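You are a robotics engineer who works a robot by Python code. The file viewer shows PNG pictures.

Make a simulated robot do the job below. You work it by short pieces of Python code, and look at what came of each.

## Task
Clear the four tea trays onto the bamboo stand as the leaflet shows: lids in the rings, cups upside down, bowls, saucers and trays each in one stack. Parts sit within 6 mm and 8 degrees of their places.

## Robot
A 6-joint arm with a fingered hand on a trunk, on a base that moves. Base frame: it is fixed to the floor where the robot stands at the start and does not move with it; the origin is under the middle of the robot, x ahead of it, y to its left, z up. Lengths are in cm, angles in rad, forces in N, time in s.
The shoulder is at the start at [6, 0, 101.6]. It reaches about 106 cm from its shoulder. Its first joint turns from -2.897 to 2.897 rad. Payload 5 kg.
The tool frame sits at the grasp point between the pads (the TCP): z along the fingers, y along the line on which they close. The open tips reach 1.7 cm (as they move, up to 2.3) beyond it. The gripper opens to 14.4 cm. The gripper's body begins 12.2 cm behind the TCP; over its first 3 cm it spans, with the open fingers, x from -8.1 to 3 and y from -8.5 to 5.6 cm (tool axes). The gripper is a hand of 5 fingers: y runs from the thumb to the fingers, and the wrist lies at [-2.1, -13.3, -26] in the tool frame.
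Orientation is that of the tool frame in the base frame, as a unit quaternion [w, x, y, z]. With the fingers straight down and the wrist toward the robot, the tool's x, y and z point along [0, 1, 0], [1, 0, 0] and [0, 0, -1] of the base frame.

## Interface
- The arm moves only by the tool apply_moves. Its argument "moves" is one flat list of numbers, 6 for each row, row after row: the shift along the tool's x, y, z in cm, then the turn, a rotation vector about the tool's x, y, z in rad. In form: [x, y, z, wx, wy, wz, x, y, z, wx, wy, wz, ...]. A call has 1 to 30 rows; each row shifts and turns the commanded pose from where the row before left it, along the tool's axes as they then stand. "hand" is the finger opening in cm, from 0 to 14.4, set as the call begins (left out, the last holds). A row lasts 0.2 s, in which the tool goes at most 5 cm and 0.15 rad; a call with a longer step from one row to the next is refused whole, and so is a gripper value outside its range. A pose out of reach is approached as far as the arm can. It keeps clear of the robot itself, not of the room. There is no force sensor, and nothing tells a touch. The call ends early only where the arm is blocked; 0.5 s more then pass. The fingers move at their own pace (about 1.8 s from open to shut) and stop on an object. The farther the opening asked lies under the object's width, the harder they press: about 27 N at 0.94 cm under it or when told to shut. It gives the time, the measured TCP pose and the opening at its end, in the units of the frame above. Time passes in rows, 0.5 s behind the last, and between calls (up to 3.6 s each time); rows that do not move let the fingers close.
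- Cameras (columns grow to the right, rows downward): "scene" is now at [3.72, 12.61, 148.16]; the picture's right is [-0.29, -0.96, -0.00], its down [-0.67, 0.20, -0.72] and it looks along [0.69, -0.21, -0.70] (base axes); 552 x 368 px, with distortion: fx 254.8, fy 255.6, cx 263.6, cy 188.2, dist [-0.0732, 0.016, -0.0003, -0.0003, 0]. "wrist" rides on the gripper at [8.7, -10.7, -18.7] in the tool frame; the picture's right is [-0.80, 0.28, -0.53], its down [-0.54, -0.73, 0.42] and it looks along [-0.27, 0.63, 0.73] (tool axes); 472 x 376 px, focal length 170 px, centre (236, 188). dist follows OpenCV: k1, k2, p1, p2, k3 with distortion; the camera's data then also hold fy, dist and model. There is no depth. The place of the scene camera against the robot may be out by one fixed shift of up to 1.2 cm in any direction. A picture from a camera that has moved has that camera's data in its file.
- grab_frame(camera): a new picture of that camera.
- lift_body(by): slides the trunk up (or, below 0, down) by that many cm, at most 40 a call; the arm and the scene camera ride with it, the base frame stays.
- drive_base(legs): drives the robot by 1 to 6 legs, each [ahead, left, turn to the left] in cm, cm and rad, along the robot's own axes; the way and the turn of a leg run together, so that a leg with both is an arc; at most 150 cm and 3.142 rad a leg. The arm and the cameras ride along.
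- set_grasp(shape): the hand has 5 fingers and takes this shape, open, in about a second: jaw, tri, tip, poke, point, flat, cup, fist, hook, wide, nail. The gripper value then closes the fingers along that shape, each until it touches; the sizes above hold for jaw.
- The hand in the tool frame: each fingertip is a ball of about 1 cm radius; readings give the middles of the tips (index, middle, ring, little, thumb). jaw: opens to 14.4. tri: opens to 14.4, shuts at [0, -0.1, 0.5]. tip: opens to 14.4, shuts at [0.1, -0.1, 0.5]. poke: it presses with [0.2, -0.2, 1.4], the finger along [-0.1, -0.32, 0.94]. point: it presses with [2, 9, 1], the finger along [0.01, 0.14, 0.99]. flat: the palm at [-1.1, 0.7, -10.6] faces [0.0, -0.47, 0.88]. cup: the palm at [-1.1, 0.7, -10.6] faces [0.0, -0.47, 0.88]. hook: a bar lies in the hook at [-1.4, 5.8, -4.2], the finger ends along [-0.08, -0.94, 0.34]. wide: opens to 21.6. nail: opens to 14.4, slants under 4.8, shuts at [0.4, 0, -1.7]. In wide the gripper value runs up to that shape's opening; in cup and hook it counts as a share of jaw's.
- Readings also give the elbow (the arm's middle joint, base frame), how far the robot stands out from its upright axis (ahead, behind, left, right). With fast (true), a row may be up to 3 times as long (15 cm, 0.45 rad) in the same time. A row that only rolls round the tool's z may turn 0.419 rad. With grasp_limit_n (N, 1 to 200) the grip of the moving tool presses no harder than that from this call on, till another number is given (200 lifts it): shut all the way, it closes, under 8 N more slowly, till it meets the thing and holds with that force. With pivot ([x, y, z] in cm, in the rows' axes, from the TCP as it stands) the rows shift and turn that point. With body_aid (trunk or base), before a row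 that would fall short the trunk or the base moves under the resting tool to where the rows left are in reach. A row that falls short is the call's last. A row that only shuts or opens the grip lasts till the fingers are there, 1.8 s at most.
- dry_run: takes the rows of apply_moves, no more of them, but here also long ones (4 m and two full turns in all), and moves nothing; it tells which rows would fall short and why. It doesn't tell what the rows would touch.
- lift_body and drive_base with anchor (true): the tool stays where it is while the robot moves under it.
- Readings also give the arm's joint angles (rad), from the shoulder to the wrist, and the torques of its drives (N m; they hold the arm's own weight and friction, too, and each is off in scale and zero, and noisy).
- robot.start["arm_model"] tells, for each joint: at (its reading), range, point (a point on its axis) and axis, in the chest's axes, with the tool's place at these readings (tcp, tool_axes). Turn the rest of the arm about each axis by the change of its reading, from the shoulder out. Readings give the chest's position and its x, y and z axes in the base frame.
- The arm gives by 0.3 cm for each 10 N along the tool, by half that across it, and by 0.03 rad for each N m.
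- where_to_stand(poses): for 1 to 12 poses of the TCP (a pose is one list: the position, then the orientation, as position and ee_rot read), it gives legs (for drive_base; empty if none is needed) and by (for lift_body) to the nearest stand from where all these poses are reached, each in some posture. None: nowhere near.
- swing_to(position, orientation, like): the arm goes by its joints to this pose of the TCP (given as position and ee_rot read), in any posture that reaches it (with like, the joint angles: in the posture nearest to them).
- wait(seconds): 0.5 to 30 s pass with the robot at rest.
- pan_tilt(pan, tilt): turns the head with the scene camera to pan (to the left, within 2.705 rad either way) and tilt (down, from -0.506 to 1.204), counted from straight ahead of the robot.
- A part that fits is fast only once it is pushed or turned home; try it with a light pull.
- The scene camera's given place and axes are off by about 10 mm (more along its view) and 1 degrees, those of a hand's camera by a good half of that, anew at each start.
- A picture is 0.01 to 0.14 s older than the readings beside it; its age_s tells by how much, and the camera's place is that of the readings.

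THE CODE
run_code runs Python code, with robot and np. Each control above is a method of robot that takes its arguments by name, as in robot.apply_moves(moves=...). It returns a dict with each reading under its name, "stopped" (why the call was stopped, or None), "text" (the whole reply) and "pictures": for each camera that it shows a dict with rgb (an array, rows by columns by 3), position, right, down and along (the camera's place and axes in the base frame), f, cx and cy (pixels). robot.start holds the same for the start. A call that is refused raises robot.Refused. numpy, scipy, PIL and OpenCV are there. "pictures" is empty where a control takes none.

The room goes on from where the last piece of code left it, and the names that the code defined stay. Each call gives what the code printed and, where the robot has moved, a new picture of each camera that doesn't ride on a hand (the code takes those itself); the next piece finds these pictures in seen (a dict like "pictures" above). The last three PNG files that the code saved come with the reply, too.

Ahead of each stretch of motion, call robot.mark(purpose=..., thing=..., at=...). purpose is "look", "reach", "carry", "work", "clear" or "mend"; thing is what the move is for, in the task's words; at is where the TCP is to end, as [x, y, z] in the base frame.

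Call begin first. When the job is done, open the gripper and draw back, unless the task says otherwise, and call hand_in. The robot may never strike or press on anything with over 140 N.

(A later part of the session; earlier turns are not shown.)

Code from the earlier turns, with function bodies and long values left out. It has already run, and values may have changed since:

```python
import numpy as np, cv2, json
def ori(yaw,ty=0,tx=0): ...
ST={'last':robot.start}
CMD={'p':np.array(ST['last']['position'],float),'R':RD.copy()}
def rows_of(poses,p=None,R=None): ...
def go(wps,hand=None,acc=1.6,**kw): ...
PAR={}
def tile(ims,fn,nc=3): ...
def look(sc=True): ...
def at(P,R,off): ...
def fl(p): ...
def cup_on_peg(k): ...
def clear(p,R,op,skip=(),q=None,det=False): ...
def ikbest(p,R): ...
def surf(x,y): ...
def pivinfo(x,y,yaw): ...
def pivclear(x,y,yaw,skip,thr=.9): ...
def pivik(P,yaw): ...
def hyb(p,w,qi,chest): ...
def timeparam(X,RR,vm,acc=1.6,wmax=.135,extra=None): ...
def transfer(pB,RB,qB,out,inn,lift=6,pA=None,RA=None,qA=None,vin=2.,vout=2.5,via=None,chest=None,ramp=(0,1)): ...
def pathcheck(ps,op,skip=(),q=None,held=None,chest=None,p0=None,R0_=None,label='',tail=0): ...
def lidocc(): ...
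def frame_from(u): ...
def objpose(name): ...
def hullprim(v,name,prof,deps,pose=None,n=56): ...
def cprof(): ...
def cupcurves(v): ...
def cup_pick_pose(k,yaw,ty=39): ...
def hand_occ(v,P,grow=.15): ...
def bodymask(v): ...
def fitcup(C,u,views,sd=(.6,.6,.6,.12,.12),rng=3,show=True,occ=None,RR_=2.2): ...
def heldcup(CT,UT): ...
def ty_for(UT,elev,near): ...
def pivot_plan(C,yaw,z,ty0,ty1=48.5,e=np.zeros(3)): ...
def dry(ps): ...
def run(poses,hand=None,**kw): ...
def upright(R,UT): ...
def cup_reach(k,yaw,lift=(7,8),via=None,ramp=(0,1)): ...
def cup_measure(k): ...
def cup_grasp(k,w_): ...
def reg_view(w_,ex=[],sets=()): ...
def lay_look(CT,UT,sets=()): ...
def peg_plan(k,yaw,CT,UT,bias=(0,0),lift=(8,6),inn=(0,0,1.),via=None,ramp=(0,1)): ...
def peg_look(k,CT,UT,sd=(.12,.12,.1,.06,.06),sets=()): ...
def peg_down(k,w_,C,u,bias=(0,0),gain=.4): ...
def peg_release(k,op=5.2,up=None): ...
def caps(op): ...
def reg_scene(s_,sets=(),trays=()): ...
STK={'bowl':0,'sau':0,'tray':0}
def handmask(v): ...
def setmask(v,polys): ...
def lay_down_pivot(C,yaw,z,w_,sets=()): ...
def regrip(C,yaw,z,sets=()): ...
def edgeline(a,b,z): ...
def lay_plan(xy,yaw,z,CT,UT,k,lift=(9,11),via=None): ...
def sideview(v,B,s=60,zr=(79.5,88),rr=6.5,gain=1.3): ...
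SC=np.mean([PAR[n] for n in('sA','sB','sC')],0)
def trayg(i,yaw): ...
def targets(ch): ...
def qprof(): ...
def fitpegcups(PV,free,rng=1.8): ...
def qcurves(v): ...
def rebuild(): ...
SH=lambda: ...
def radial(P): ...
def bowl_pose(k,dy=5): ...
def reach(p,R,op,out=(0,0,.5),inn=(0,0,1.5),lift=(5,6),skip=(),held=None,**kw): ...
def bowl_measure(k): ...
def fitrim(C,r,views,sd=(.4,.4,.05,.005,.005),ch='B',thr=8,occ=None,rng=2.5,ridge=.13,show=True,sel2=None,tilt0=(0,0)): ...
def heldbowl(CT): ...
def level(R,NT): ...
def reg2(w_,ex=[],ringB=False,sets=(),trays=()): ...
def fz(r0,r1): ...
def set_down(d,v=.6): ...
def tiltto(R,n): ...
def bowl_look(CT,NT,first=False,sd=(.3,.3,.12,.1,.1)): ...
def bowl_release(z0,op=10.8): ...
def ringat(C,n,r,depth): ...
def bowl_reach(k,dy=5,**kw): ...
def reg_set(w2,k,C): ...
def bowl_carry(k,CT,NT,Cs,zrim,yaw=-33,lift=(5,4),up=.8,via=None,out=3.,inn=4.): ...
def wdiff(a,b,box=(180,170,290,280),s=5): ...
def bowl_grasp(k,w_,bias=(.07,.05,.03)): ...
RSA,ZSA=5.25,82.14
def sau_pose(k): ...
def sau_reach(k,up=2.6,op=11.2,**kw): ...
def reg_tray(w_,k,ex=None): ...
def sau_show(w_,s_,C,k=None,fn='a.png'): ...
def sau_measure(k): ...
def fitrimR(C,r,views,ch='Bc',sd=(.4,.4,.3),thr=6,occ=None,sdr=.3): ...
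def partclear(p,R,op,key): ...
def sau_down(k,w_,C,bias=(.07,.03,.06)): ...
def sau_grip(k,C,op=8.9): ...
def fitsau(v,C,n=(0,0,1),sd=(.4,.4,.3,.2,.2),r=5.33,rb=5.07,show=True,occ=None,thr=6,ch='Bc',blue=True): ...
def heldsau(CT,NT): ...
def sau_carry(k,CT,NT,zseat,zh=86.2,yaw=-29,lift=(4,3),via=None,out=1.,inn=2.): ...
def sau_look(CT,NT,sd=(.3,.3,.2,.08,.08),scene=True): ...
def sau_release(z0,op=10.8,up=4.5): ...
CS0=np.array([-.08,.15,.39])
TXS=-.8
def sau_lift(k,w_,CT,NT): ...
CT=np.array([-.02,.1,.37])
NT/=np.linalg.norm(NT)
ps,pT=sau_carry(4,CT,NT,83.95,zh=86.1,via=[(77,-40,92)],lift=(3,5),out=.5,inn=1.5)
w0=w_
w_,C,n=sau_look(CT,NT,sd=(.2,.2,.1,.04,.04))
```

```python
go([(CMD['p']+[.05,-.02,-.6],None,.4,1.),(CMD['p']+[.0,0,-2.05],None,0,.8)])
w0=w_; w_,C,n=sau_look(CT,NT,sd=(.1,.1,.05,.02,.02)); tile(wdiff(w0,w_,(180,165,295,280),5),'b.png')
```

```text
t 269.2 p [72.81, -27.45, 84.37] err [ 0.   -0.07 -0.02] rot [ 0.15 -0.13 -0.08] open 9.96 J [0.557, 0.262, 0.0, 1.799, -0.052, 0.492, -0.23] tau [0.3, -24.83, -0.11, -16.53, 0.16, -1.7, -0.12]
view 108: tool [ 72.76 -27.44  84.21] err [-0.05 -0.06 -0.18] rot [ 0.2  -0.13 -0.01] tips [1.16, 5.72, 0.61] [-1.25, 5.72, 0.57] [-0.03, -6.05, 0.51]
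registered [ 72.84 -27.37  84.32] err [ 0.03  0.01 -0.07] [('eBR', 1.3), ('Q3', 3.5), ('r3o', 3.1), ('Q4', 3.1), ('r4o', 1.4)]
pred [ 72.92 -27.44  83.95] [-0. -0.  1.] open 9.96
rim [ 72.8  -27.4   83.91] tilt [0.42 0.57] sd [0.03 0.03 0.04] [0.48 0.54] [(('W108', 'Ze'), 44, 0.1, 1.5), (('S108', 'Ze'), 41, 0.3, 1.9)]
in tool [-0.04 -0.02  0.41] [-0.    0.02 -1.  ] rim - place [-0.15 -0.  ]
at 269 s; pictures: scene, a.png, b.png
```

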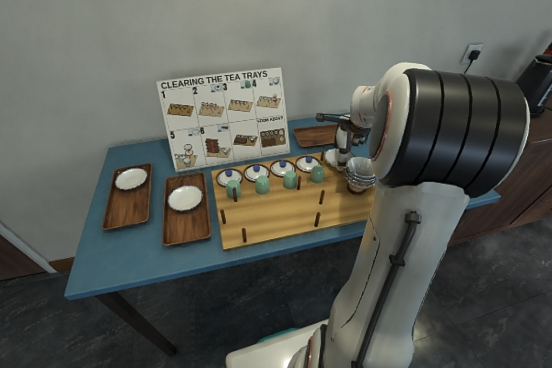

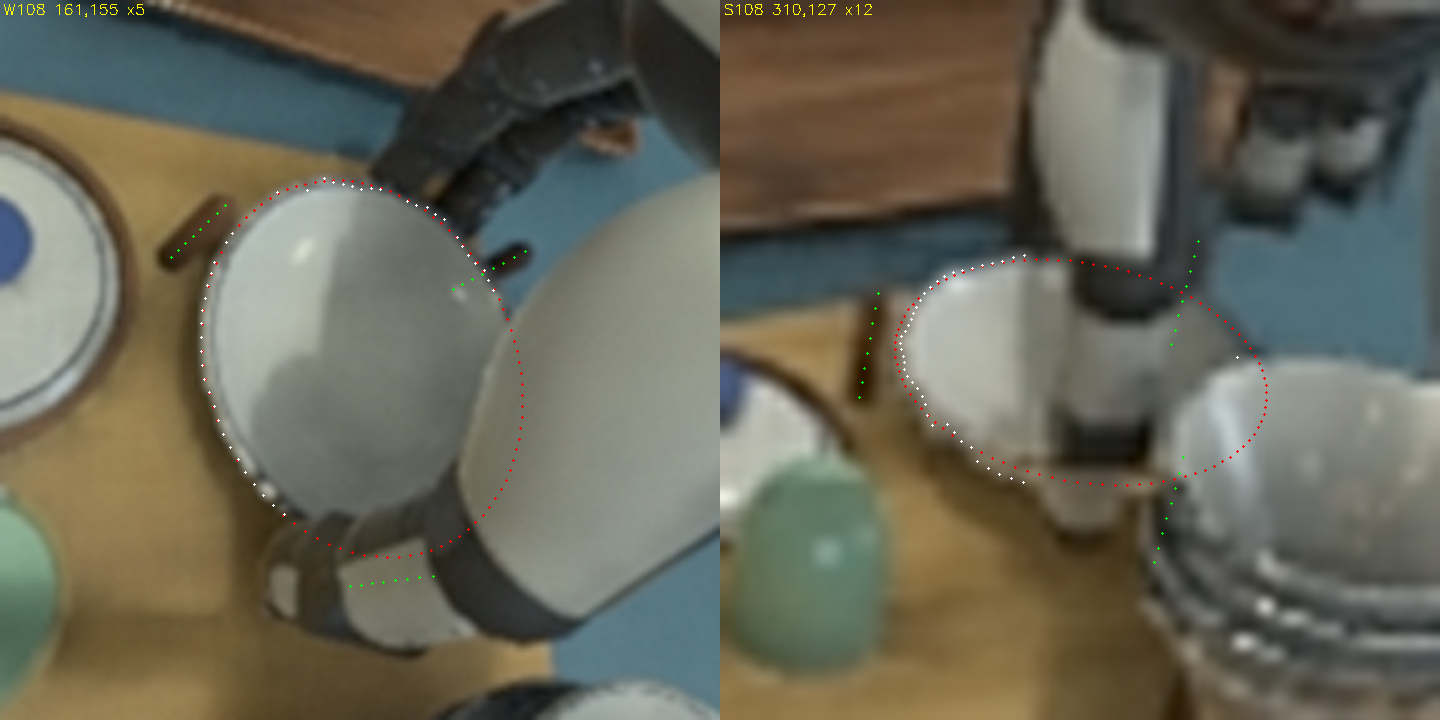

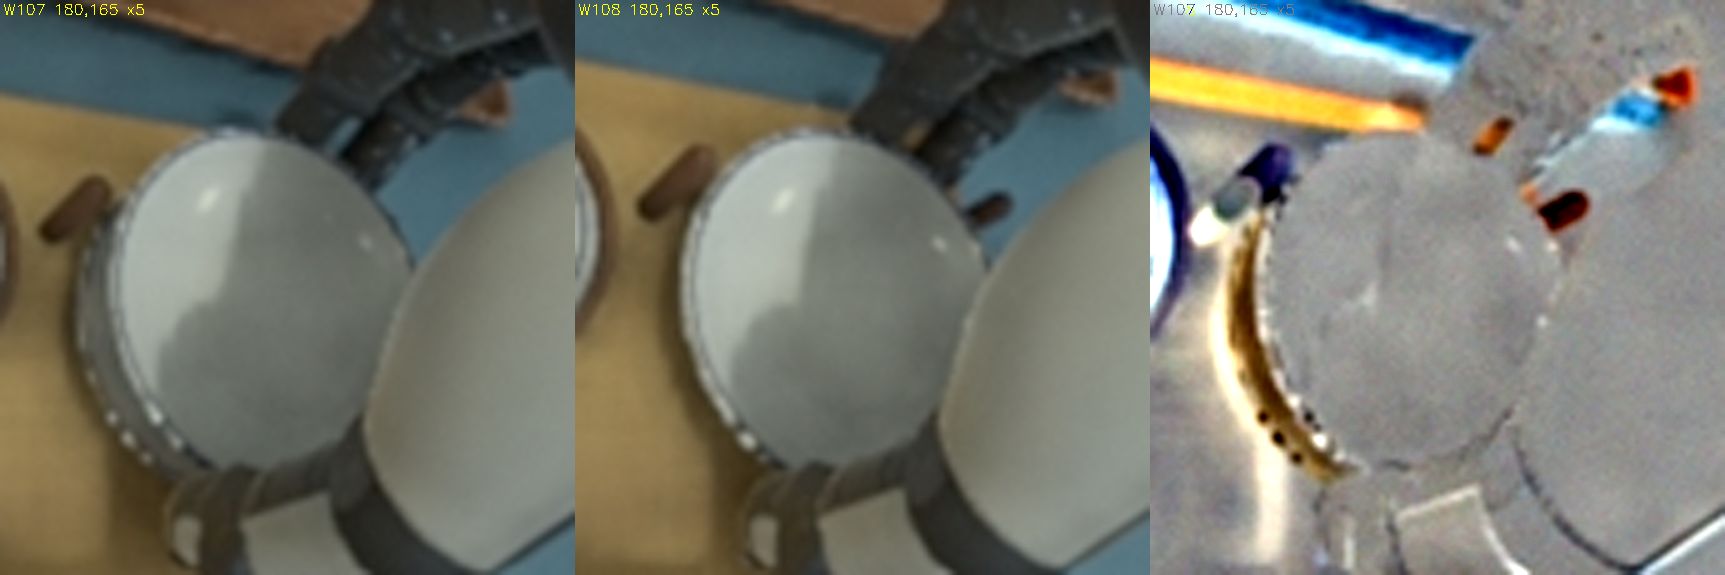

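```python
S2,ns=sau_release(83.72)
```

```text
t 271.7 p [73.24, -27.52, 88.85] err [ 0.03 -0.04 -0.04] rot [ 0.36 -0.03  0.  ] open 10.99 J [0.545, 0.225, 0.0, 1.733, -0.166, 0.604, -0.131] tau [0.0, -24.22, 0.03, -17.71, 0.15, -2.1, -0.12]
view 109: tool [ 73.2  -27.51  88.84] err [-0.01 -0.03 -0.05] rot [ 0.28 -0.    0.12] tips [1.27, 6.24, 0.54] [-1.17, 6.43, 0.62] [-0.01, -6.5, 0.44]
registered [ 73.27 -27.5   88.81] err [ 0.06 -0.02 -0.07] [('eFR', 1.1), ('eBR', 0.6), ('Q3', 1.7), ('r3o', 2.2), ('Q4', 2.9), ('r4o', 0.9)]
rim [ 72.75 -27.36  83.46] tilt [2.51 0.33] sd [0.03 0.03 0.06] [0.39 0.55] [(('W109', 'Ze'), 68, 0.7, 1.9), (('S109', 'Ze'), 58, 0.2, 1.6)]
off [-0.21  0.04]
at 272 s; pictures: scene, a.png
```

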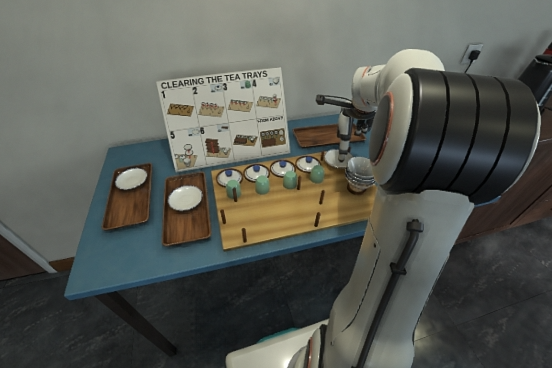

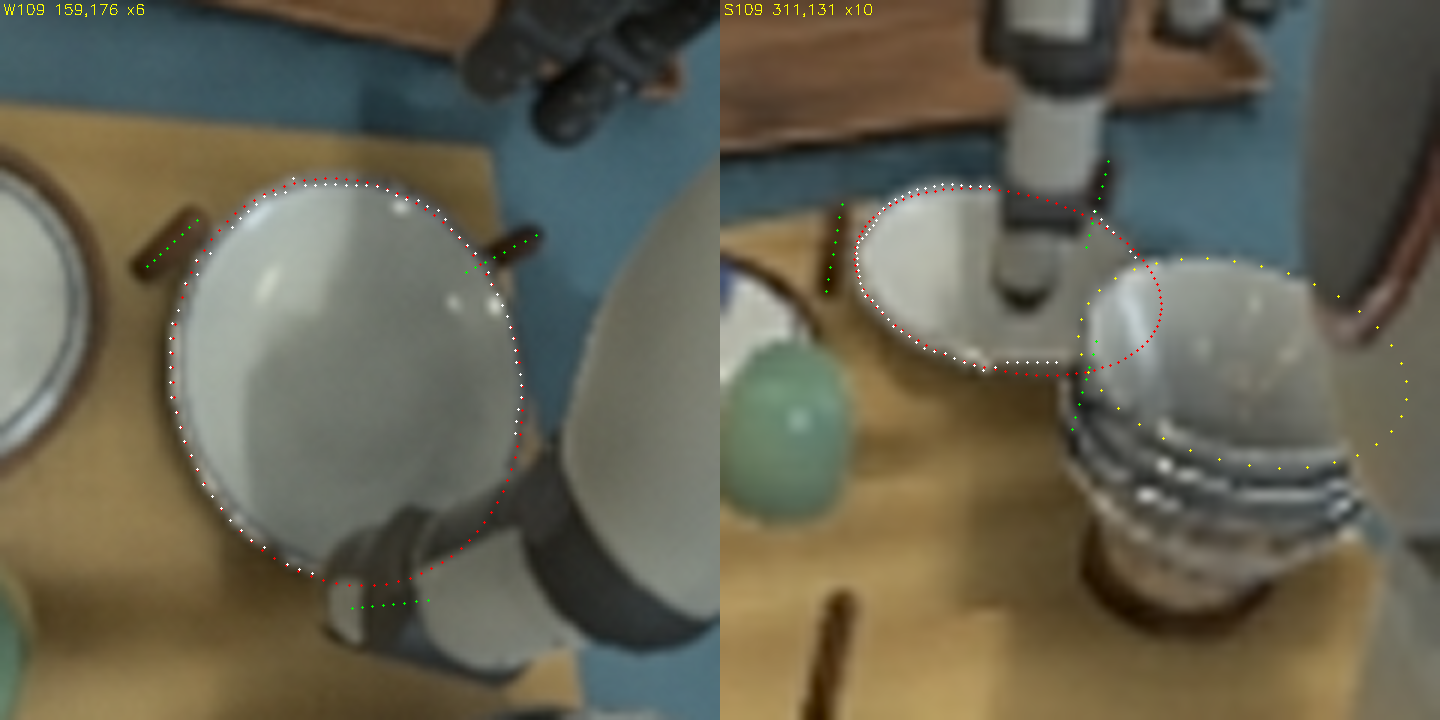

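```python
ps=sau_reach(2,out=(.3,0,.7),inn=(0,0,1.),lift=(2,7),op=11.1)
print(np.array([p for p,R in ps]).round(1))
mn=min(clear(p,R,11.1,skip=['sau2']) for p,R in ps); print(mn); assert mn[0]>1.1
run(ps,hand=11.2); w_,C=sau_measure(2)
C,n=fitsau(w_,C,sd=(.3,.3,.03,.003,.003),ch='Bc',thr=6,r=5.3,blue=False); sau_show(w_,'S'+w_[1:],C,2)
```

```text
end [(0.33, 'tray2', 'thumbtip'), (0.86, 'table', 'thumbtip'), (5.29, 'stand', 'thumbtip')]
 rows 16 ik 0.0 dq [0.08 0.05 0.06 0.01 0.02 0.01] J4max 2.04 J6 0.45 0.62 J7 -0.13 -0.06 
    clear [(1.57, 'stackB', 'thumbtip', 0), (1.78, 'pC', 'thumbtip', 10), (1.89, 'sau2', 'thumbtip', 15), (2.64, 'pD', 'thumbtip', 5)] held 
[[ 73.6 -27.3  89.8]
 [ 73.6 -25.   90.3]
 [ 73.6 -21.2  90.7]
 [ 73.4 -17.   90.9]
 [ 73.3 -12.8  91.1]
 [ 73.1  -8.5  91.2]
 [ 72.9  -4.3  91.2]
 [ 72.7  -0.1  91.1]
 [ 72.5   4.2  91. ]
 [ 72.3   8.4  90.8]
 [ 72.1  12.6  90.4]
 [ 71.9  16.8  89.9]
 [ 71.7  20.9  89.1]
 [ 71.5  24.3  87.7]
 [ 71.4  25.5  85.9]
 [ 71.4  25.5  85.1]]
(1.78, 'pC', 'thumbtip')
t 276.1 p [71.71, 25.26, 85.46] err [ 0.27 -0.25  0.38] rot [ 0.13 -0.08  0.23] open 11.4 J [-0.328, 0.096, 0.0, 1.981, -0.127, 0.466, -0.101] tau [0.61, -20.43, -0.15, -16.98, 0.17, -2.06, -0.03]
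view 110: tool [71.58 25.29 85.49] err [ 0.14 -0.22  0.41] rot [ 0.1  -0.05  0.28] tips [1.29, 6.55, 0.53] [-1.27, 6.52, 0.67] [-0.05, -6.68, 0.48]
tool err [ 0.13 -0.17  0.45] [('tr2', 47, 0.7)]
rim [71.67 25.59 82.19] tilt [ 0.27 -0.07] sd [0.05 0.02 0.08] [0.45 0.4 ] [(('W110', 'Ze'), 48, 1.0)]
rim [71.7  25.56 82.21] tilt [ 0.02 -0.14] sd [0.02 0.02 0.03] [0.17 0.16] [(('W110', 'Ze'), 68, -0.4, 1.0)]
at 276 s; pictures: scene, a.png
```

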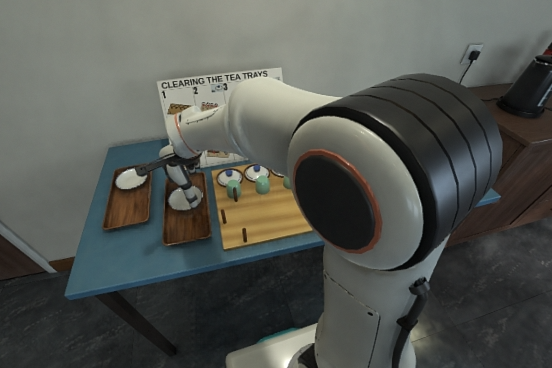

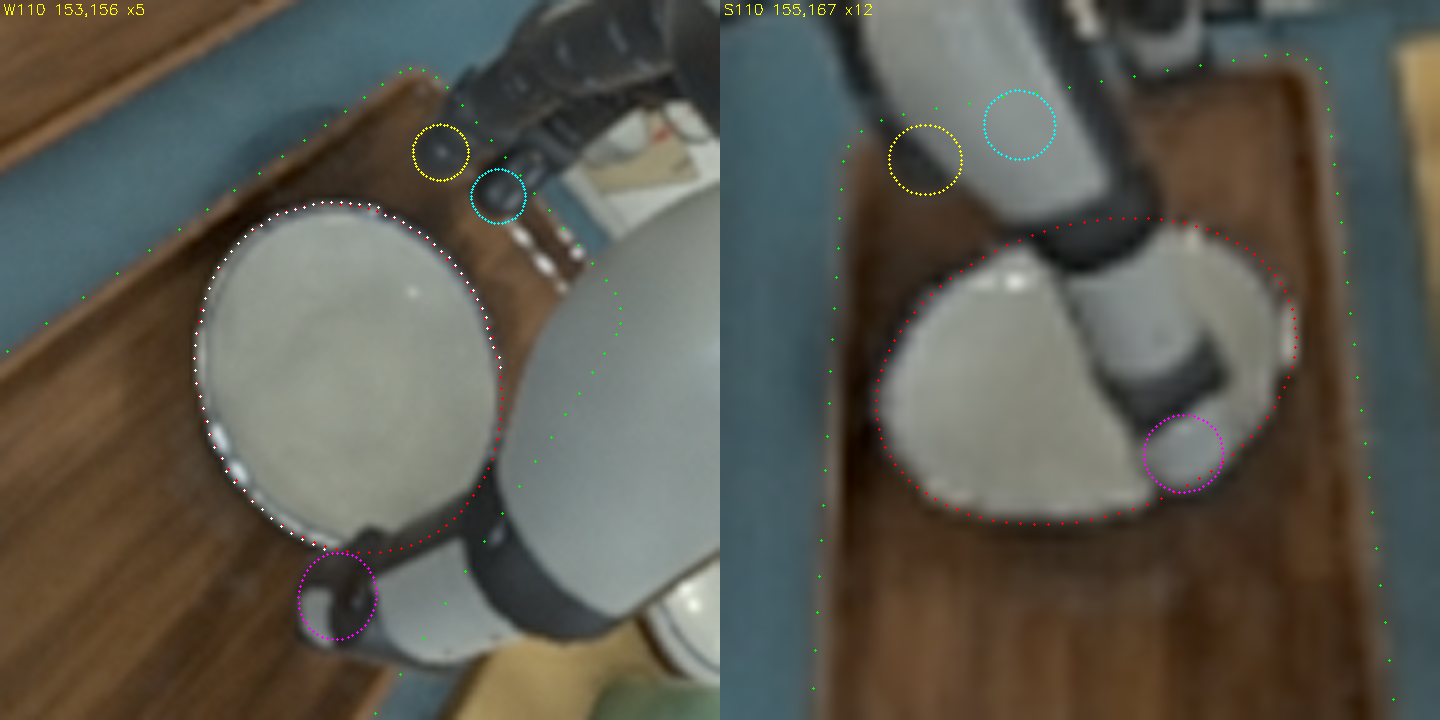

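```python
w_,C=sau_down(2,w_,np.array([71.7,25.57,82.15]),bias=(.07,-.05,.12))
```

```text
{'indextip': 0.57, 'middletip': 0.54, 'thumbtip': 0.34}
t 277.3 p [71.56, 25.54, 82.56] err [ 0.12 -0.14  0.24] rot [0.27 0.1  0.23] open 11.4 J [-0.335, 0.134, 0.0, 2.014, -0.12, 0.384, -0.058] tau [0.26, -21.86, 0.08, -16.63, 0.11, -1.99, -0.06]
view 111: tool [71.45 25.59 82.5 ] err [ 0.01 -0.09  0.18] rot [0.16 0.02 0.27] tips [1.29, 6.55, 0.53] [-1.27, 6.52, 0.67] [-0.05, -6.68, 0.48]
tool err [ 0.09 -0.02  0.23] [('tr2', 44, 1.2)]
rim [71.76 25.57 82.16] tilt [ 0.06 -0.29] sd [0.03 0.02 0.03] [0.27 0.23] [(('W111', 'Ze'), 44, 1.2)]
left to go [ 0.06 -0.07  0.  ] tips z [82.12 81.97 81.97]
at 277 s; pictures: scene, a.png
```

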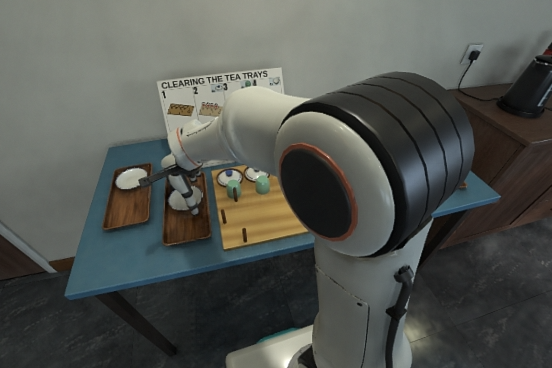

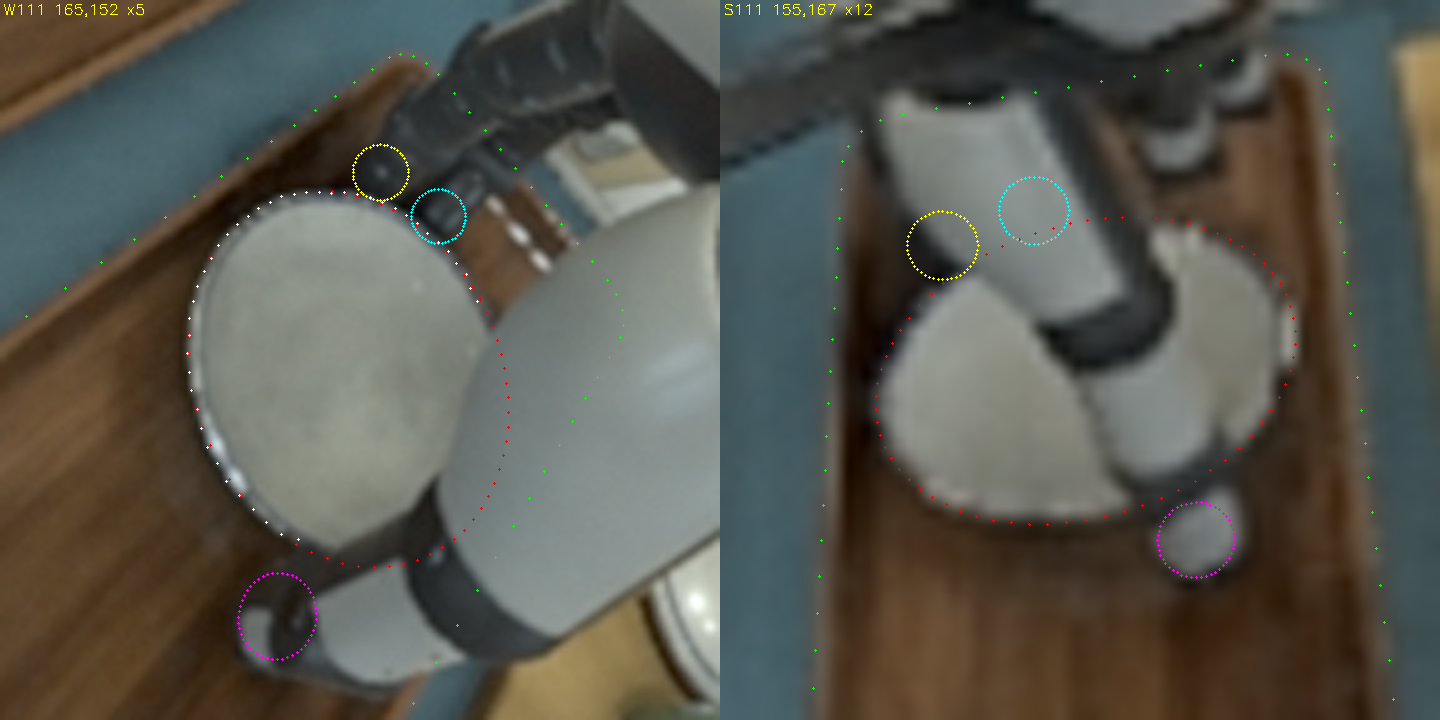

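```python
w_,CT,NT=sau_grip(2,C,op=9.0)
assert 9.4<ST['last']['opening']<10.3
w_,CT2,NT2=sau_lift(2,w_,CT,NT)
```

```text
t 278.6 p [71.54, 25.53, 82.55] err [ 0.1  -0.15  0.23] rot [ 0.29 -0.06  0.23] open 9.68 J [-0.335, 0.134, 0.0, 2.014, -0.12, 0.382, -0.058] tau [0.25, -21.74, -0.03, -17.19, 0.09, -2.12, -0.09]
view 112: tool [71.43 25.58 82.48] err [-0.01 -0.11  0.16] rot [0.14 0.   0.28] tips [1.19, 5.83, 0.54] [-1.18, 5.8, 0.48] [-0.01, -6.04, 0.43]
tool err [ 0.08 -0.02  0.22] [('tr2', 44, 1.1)]
rim [71.71 25.57 82.15] tilt [ 0.68 -0.14] sd [0.04 0.02 0.05] [0.76 0.49] [(('W112', 'Ze'), 34, 0.8)]
in tool [-0.15  0.15  0.39] [-0.01  0.01 -1.  ] tips z [82.09 82.14 82.02]
t 279.6 p [71.73, 25.82, 84.58] err [0.29 0.14 0.26] rot [ 0.29 -0.06  0.23] open 9.64 J [-0.335, 0.113, 0.0, 1.986, -0.133, 0.44, -0.075] tau [0.32, -21.53, -0.12, -17.85, 0.07, -2.0, -0.1]
view 113: tool [71.74 25.59 84.51] err [ 0.3  -0.09  0.19] rot [ 0.11 -0.1   0.27] tips [1.19, 5.83, 0.54] [-1.18, 5.8, 0.48] [-0.01, -6.04, 0.43]
tool err [0.27 0.06 0.23] [('tr2', 47, 1.3)]
rim [71.95 25.63 84.15] tilt [ 0.53 -0.13] sd [0.06 0.02 0.08] [0.83 0.54] [(('W113', 'Ze'), 47, 0.0, 0.9)]
in tool [-0.18  0.18  0.4 ] [-0.01  0.01 -1.  ]
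at 280 s; pictures: scene, a.png, b.png
```

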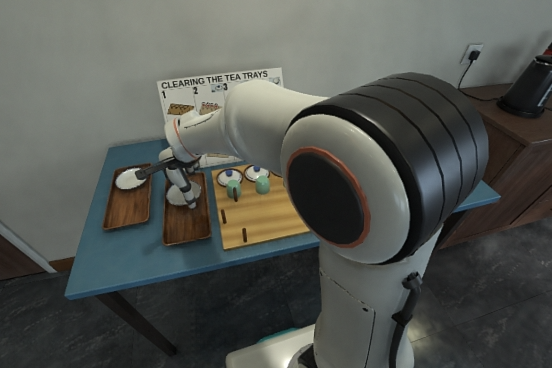

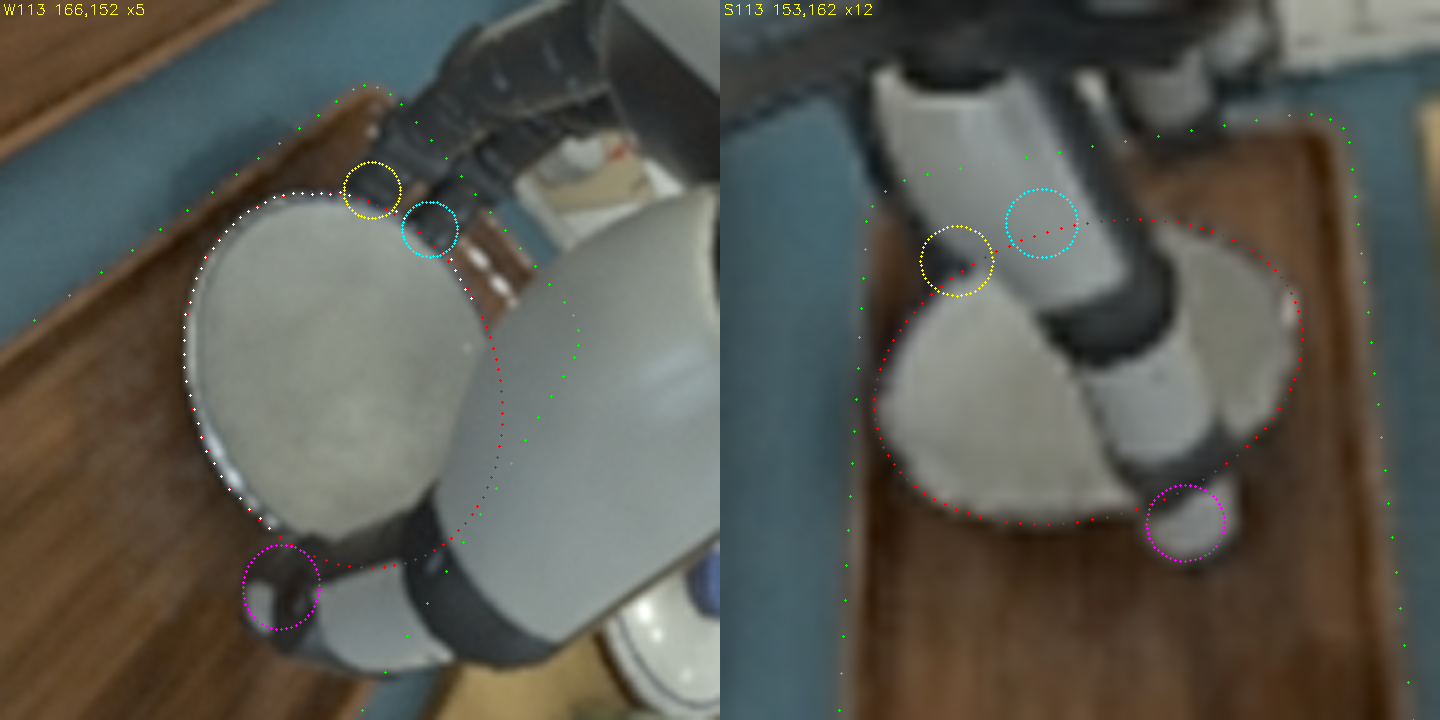

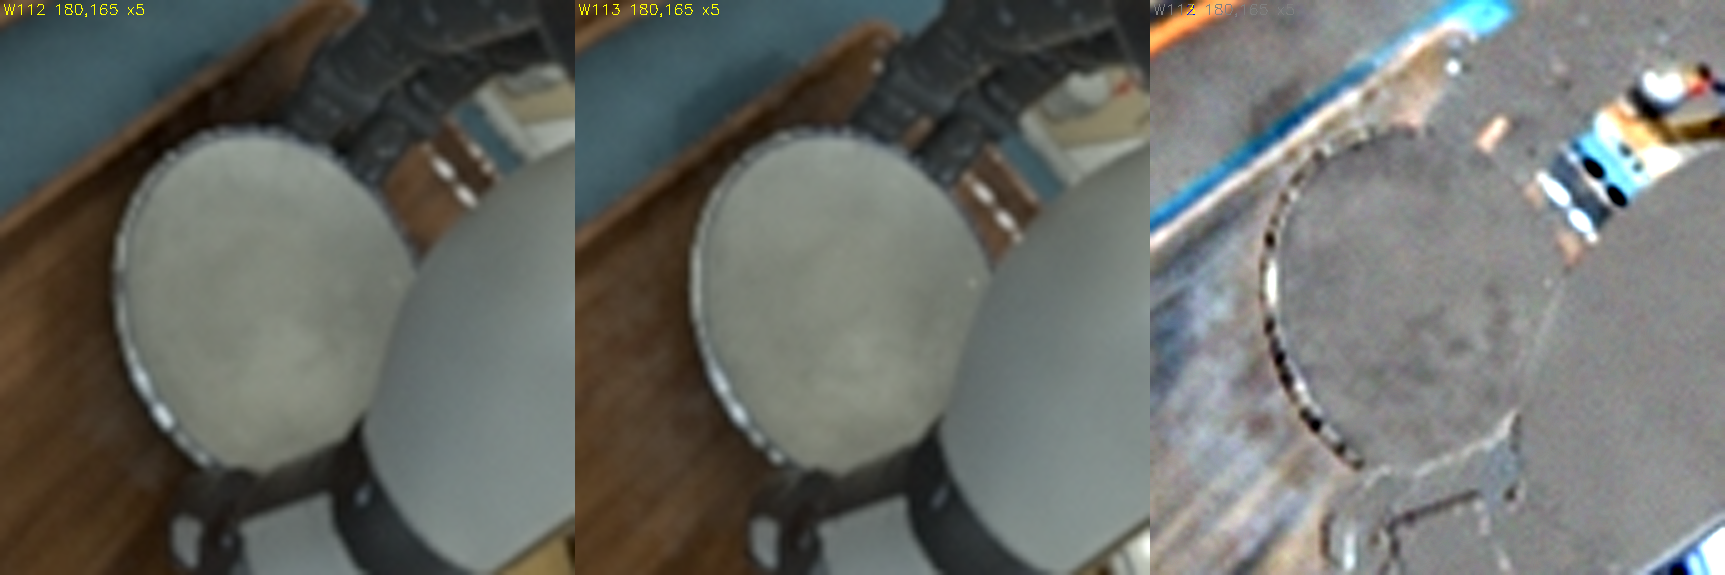

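```python
CT=np.array([-.15,.16,.39]); NT=np.array([-.003,.012,-1]); NT/=np.linalg.norm(NT)
ps,pT=sau_carry(2,CT,NT,84.55,zh=86.2,lift=(9,5),out=.5,inn=1.5)
```

```text
end clear [(0.09, 'stackS', 'middletip'), (0.93, 'sB', 'middletip'), (1.09, 'stackB', 'thumbtip')] [(0.59, 'stackS', 'middletip'), (0.77, 'stackB', 'thumbtip'), (1.28, 'sB', 'middletip')]
 rows 16 ik 0.0 dq [0.08 0.06 0.06 0.02 0.02 0.02] J4max 2.08 J6 0.44 0.58 J7 -0.24 -0.05 
    clear [(1.01, 'stackB', 'thumbtip', 14), (1.89, 'pC', 'thumbtip', 4), (3.04, 'pD', 'thumbtip', 9), (3.04, 'pcup4', 'thumbtip', 12)] held (2.43, 'stackB', 13)
[(52.8, np.float64(85.4), (2.8, 'tray2')), (51.3, np.float64(87.3), (4.1, 'tray2')), (47.7, np.float64(89.0), (3.7, 'pcup1')), (43.5, np.float64(90.1), (2.7, 'pcup1')), (39.2, np.float64(90.8), (2.7, 'pC')), (34.9, np.float64(91.2), (3.4, 'pC')), (30.5, np.float64(91.5), (3.7, 'pcup2')), (26.2, np.float64(91.7), (4.0, 'pcup2')), (21.8, np.float64(91.7), (4.0, 'pcup3')), (17.5, np.float64(91.6), (4.0, 'pD')), (13.1, np.float64(91.4), (3.9, 'pcup4')), (8.8, np.float64(91.0), (3.5, 'pcup4')), (4.5, np.float64(90.3), (3.0, 'stackB')), (1.0, np.float64(89.2), (2.4, 'stackB')), (0.1, np.float64(87.5), (1.5, 'sA')), (0.1, np.float64(86.6), (0.7, 'sA'))]
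at 280 s; pictures: none, as the robot has not moved
```

```python
w0=w_; run(ps); w_,C,n=sau_look(CT,NT,sd=(.15,.15,.06,.02,.02)); tile(wdiff(w0,w_,(180,165,295,280),5),'b.png')
```

```text
t 283.9 p [72.95, -27.18, 86.76] err [0.13 0.05 0.2 ] rot [-0.07  0.33  0.18] open 9.81 J [0.55, 0.236, 0.0, 1.772, -0.091, 0.555, -0.225] tau [0.15, -25.4, -0.05, -17.88, 0.16, -2.06, -0.04]
view 114: tool [ 72.86 -27.12  86.75] err [0.04 0.11 0.2 ] rot [-0.13  0.17  0.1 ] tips [1.19, 5.83, 0.54] [-1.18, 5.8, 0.48] [-0.17, -5.98, 0.34]
registered [ 72.89 -27.08  86.74] err [0.07 0.15 0.18] [('eBR', 0.7), ('Q3', 2.2), ('r3o', 2.6), ('Q4', 3.3), ('r4o', 1.4)]
pred [ 72.96 -27.3   86.35] [0. 0. 1.] open 9.81
rim [ 72.89 -27.31  86.34] tilt [1.89 1.41] sd [0.03 0.03 0.05] [0.41 0.5 ] [(('W114', 'Ze'), 44, -0.1, 1.0), (('S114', 'Ze'), 49, 0.7, 1.2)]
in tool [-0.2   0.11  0.4 ] [-0.02  0.05 -1.  ] rim - place [-0.07  0.08]
at 284 s; pictures: scene, a.png, b.png
```

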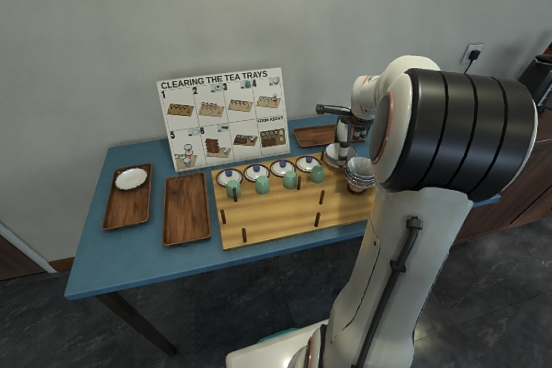

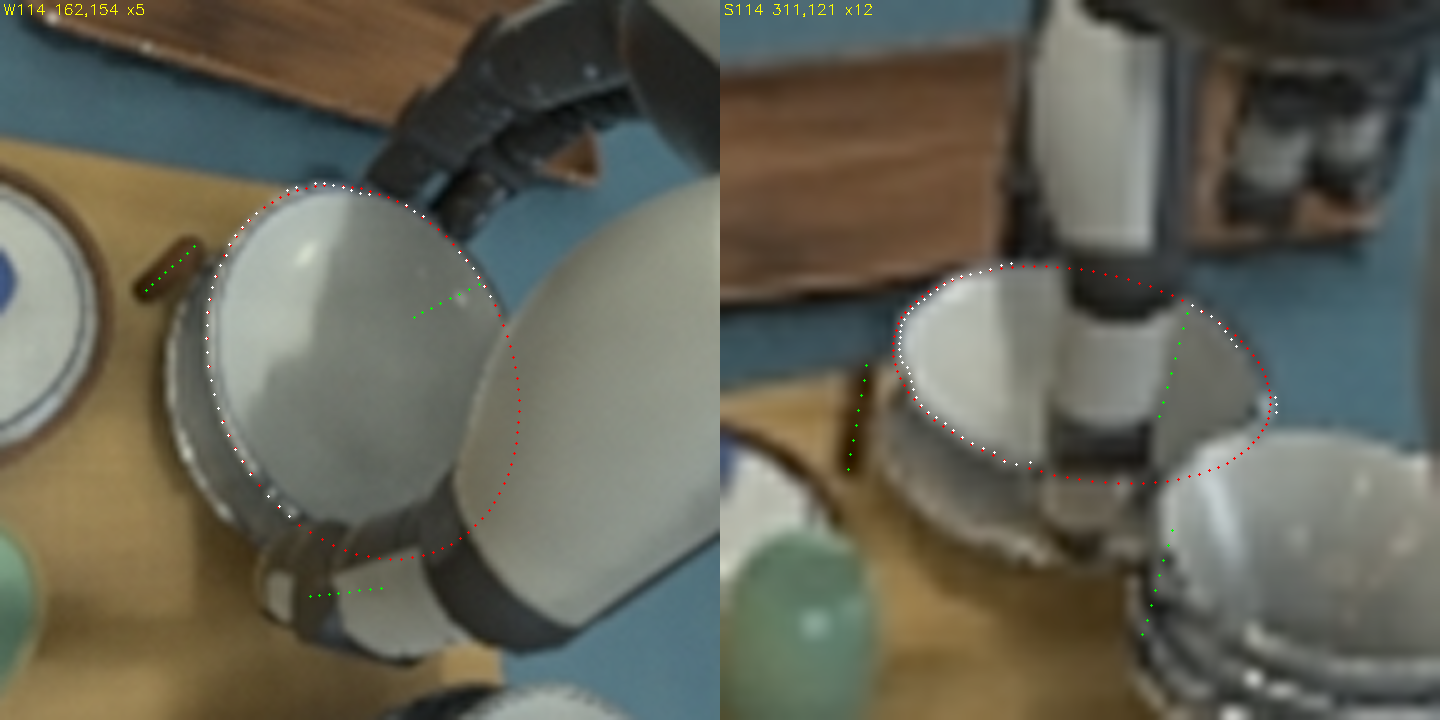

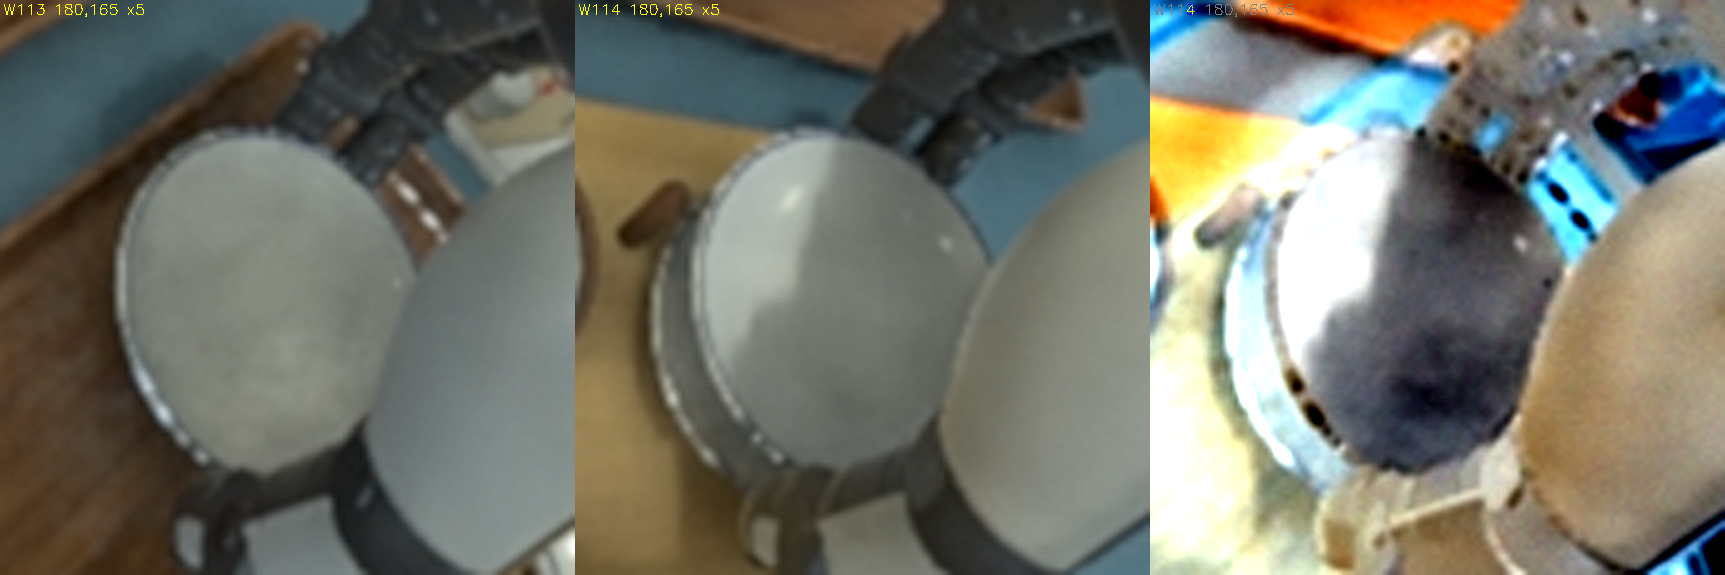

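```python
go([(CMD['p']+[.0,-.04,-.6],None,.4,1.),(CMD['p']+[-.03,-.03,-1.7],None,0,.8)])
w0=w_; w_,C,n=sau_look(CT,NT,sd=(.1,.1,.05,.02,.02)); tile(wdiff(w0,w_,(180,165,295,280),5),'b.png')
```

```text
t 284.9 p [72.8, -27.24, 84.85] err [ 0.01  0.02 -0.01] rot [-0.07  0.33  0.18] open 9.81 J [0.555, 0.257, 0.0, 1.794, -0.066, 0.506, -0.227] tau [-0.12, -25.74, 0.05, -17.68, 0.11, -2.12, -0.01]
view 115: tool [ 72.82 -27.26  84.84] err [ 0.03  0.   -0.02] rot [0.03 0.13 0.19] tips [1.19, 5.83, 0.54] [-1.18, 5.8, 0.48] [-0.17, -5.98, 0.34]
registered [ 72.83 -27.25  84.79] err [ 0.04  0.01 -0.07] [('eBR', 0.6), ('Q3', 2.1), ('r3o', 2.8), ('Q4', 2.2), ('r4o', 1.9)]
pred [ 72.9  -27.46  84.4 ] [ 0. -0.  1.] open 9.81
rim [ 72.83 -27.48  84.42] tilt [1.96 1.33] sd [0.03 0.03 0.04] [0.46 0.54] [(('W115', 'Ze'), 41, -0.3, 1.2), (('S115', 'Ze'), 43, 1.6, 2.0)]
in tool [-0.2   0.11  0.38] [-0.02  0.05 -1.  ] rim - place [-0.13 -0.09]
at 285 s; pictures: scene, a.png, b.png
```

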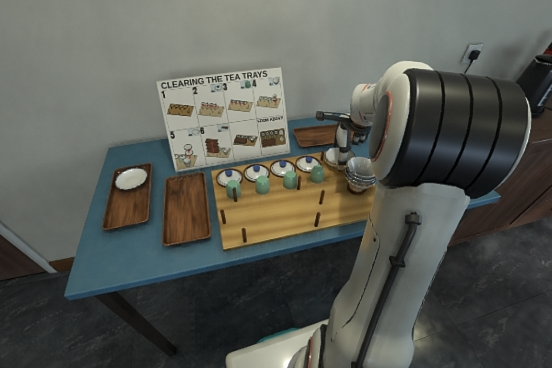

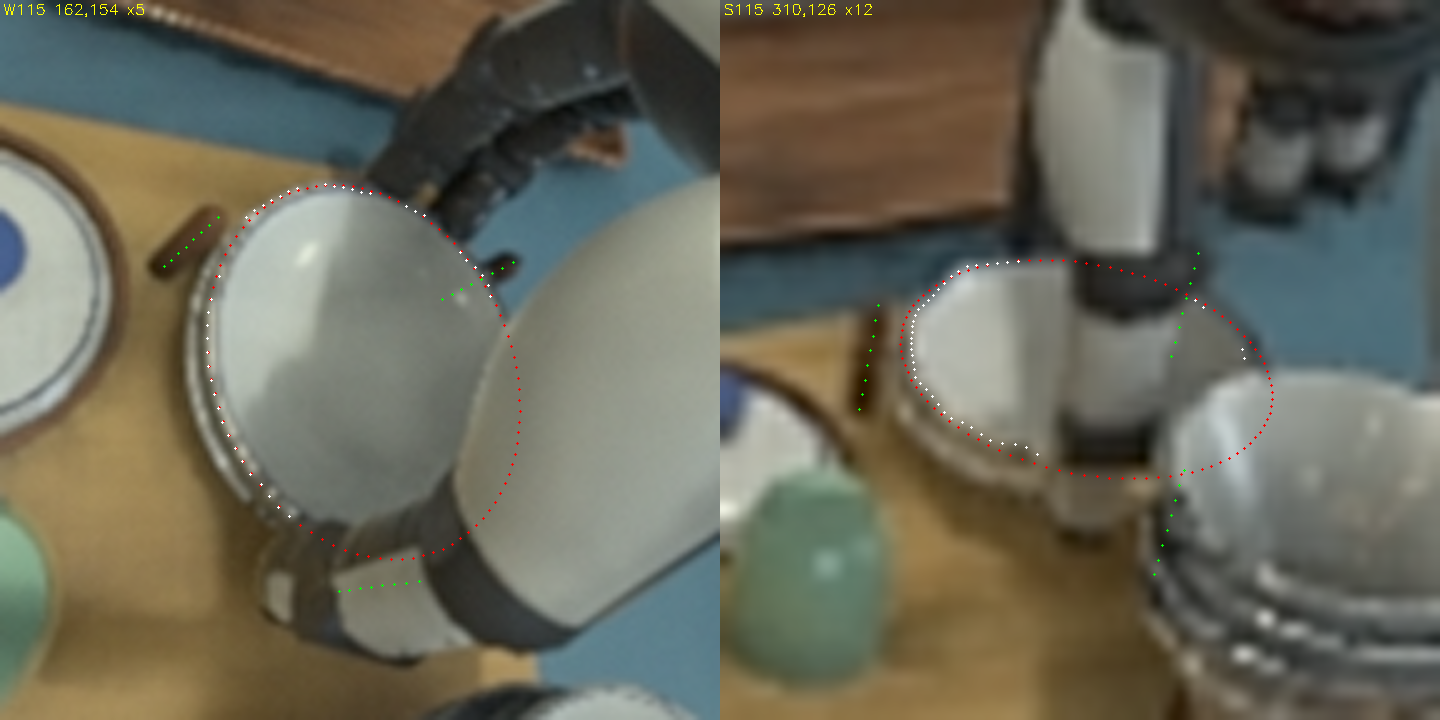

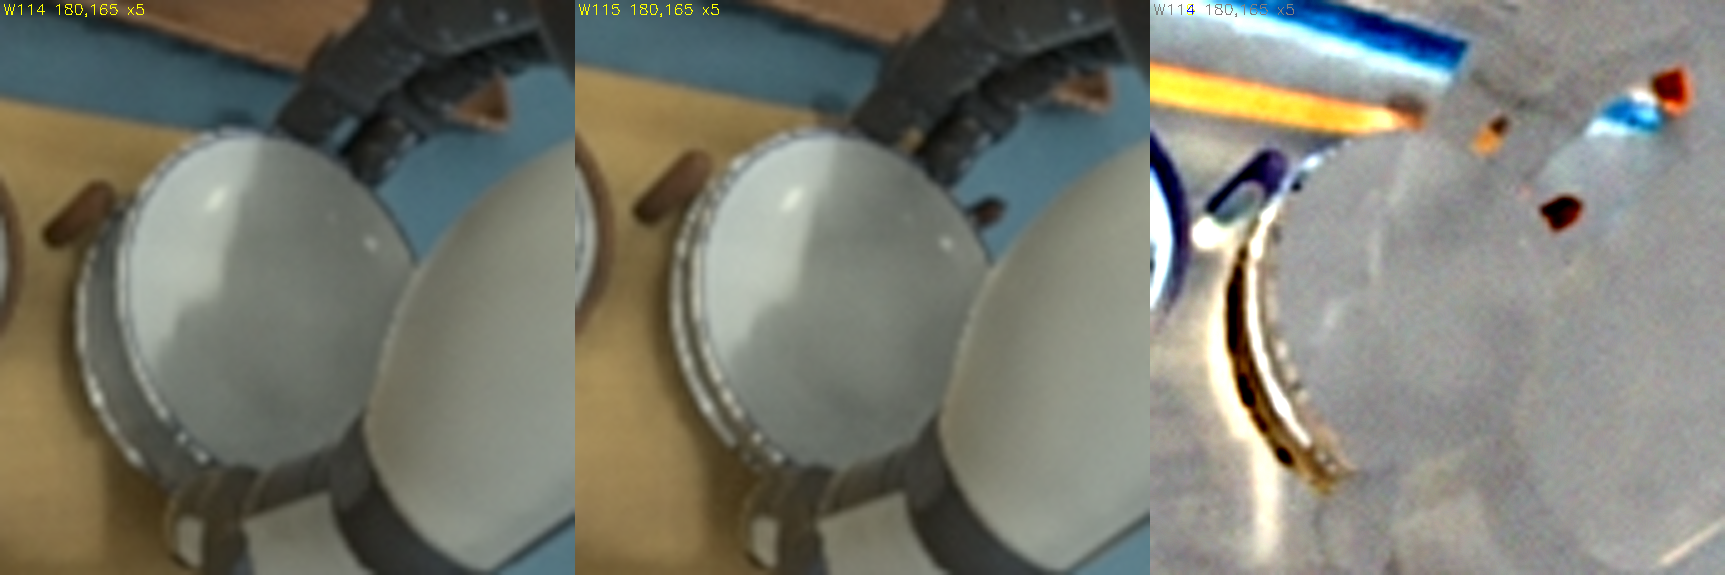

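```python
S3,ns=sau_release(84.05,up=4.2)
ps=sau_reach(1,out=(.3,0,.5),inn=(0,0,1.),lift=(2,6),op=11.1)
print(np.array([p for p,R in ps]).round(1)); print(robot.dry_run(moves=rows_of(ps))['text'])
for yaw in range(32,43,2):
    R=ori(yaw,0,TXS); p=at([*PAR['B1'],ZSA],R,CS0); print(yaw,partclear(p,R,11.1,'tray1'),ikbest(p,R)[:2])
```

```text
t 287.4 p [73.18, -27.31, 89.05] err [-0.01  0.05 -0.01] rot [0.15 0.11 0.05] open 10.92 J [0.539, 0.218, 0.0, 1.738, -0.175, 0.606, -0.124] tau [0.8, -25.12, 0.13, -18.33, -0.02, -2.02, -0.04]
view 116: tool [ 73.04 -27.28  89.01] err [-0.14  0.09 -0.04] rot [0.09 0.11 0.18] tips [1.33, 6.39, 0.61] [-1.18, 6.38, 0.46] [-0.02, -6.56, 0.43]
registered [ 73.2  -27.22  89.01] err [ 0.01  0.14 -0.05] [('eFR', 1.1), ('eBR', 0.5), ('Q3', 1.8), ('r3o', 2.2), ('Q4', 2.4), ('r4o', 0.9)]
rim [ 72.8  -27.33  83.89] tilt [-3.46 -2.02] sd [0.03 0.03 0.06] [0.46 0.59] [(('W116', 'Ze'), 65, 0.5, 1.4), (('S116', 'Ze'), 51, -0.2, 1.7)]
off [-0.16  0.06]
end [(0.33, 'tray1', 'thumbtip'), (0.86, 'table', 'thumbtip'), (5.47, 'tray2', 'thumbtip')]
 rows 19 ik 0.0 dq [0.07 0.07 0.09 0.01 0.02 0.02] J4max 1.78 J6 0.61 0.78 J7 -0.49 -0.12 
    clear [(0.86, 'leaflet', 'middletip', 13), (1.72, 'stackB', 'thumbtip', 0), (1.9, 'sau1', 'middletip', 18), (3.03, 'pcup4', 'thumbtip', 2)] held 
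[[ 73.7 -27.   89.8]
 [ 74.3 -24.4  90.1]
 [ 75.1 -20.4  90.4]
 [ 76.  -16.   90.6]
 [ 76.7 -11.6  90.7]
 [ 77.5  -7.2  90.8]
 [ 78.3  -2.8  90.8]
 [ 79.1   1.6  90.8]
 [ 79.8   6.   90.7]
 [ 80.6  10.4  90.6]
 [ 81.3  14.9  90.5]
 [ 82.1  19.3  90.3]
 [ 82.8  23.7  90.1]
 [ 83.5  28.1  89.7]
 [ 84.3  32.4  89.3]
 [ 85.   36.8  88.6]
 [ 85.6  40.7  87.6]
 [ 85.9  42.4  86. ]
 [ 85.9  42.4  85.1]]
every row is in reach
fingertips at the last pose, as now bent (base frame): [[90.4, 47.2, 84.8], [91.9, 45.2, 84.9], [87.2, 38.8, 93.1], [87.9, 37.5, 94.1], [80.6, 38.5, 84.8]]
32 {'indextip': 0.55, 'middletip': 0.26, 'thumbtip': 0.33} [-0.46  0.69]
34 {'indextip': 0.55, 'middletip': 0.35, 'thumbtip': 0.33} [-0.45  0.69]
36 {'indextip': 0.42, 'middletip': 0.45, 'thumbtip': 0.33} [-0.44  0.69]
38 {'indextip': 0.28, 'middletip': 0.52, 'thumbtip': 0.33} [-0.44  0.7 ]
40 {'indextip': 0.15, 'middletip': 0.52, 'thumbtip': 0.28} [-0.43  0.71]
42 {'indextip': 0.02, 'middletip': 0.52, 'thumbtip': 0.11} [-0.42  0.71]
at 287 s; pictures: scene, a.png
```

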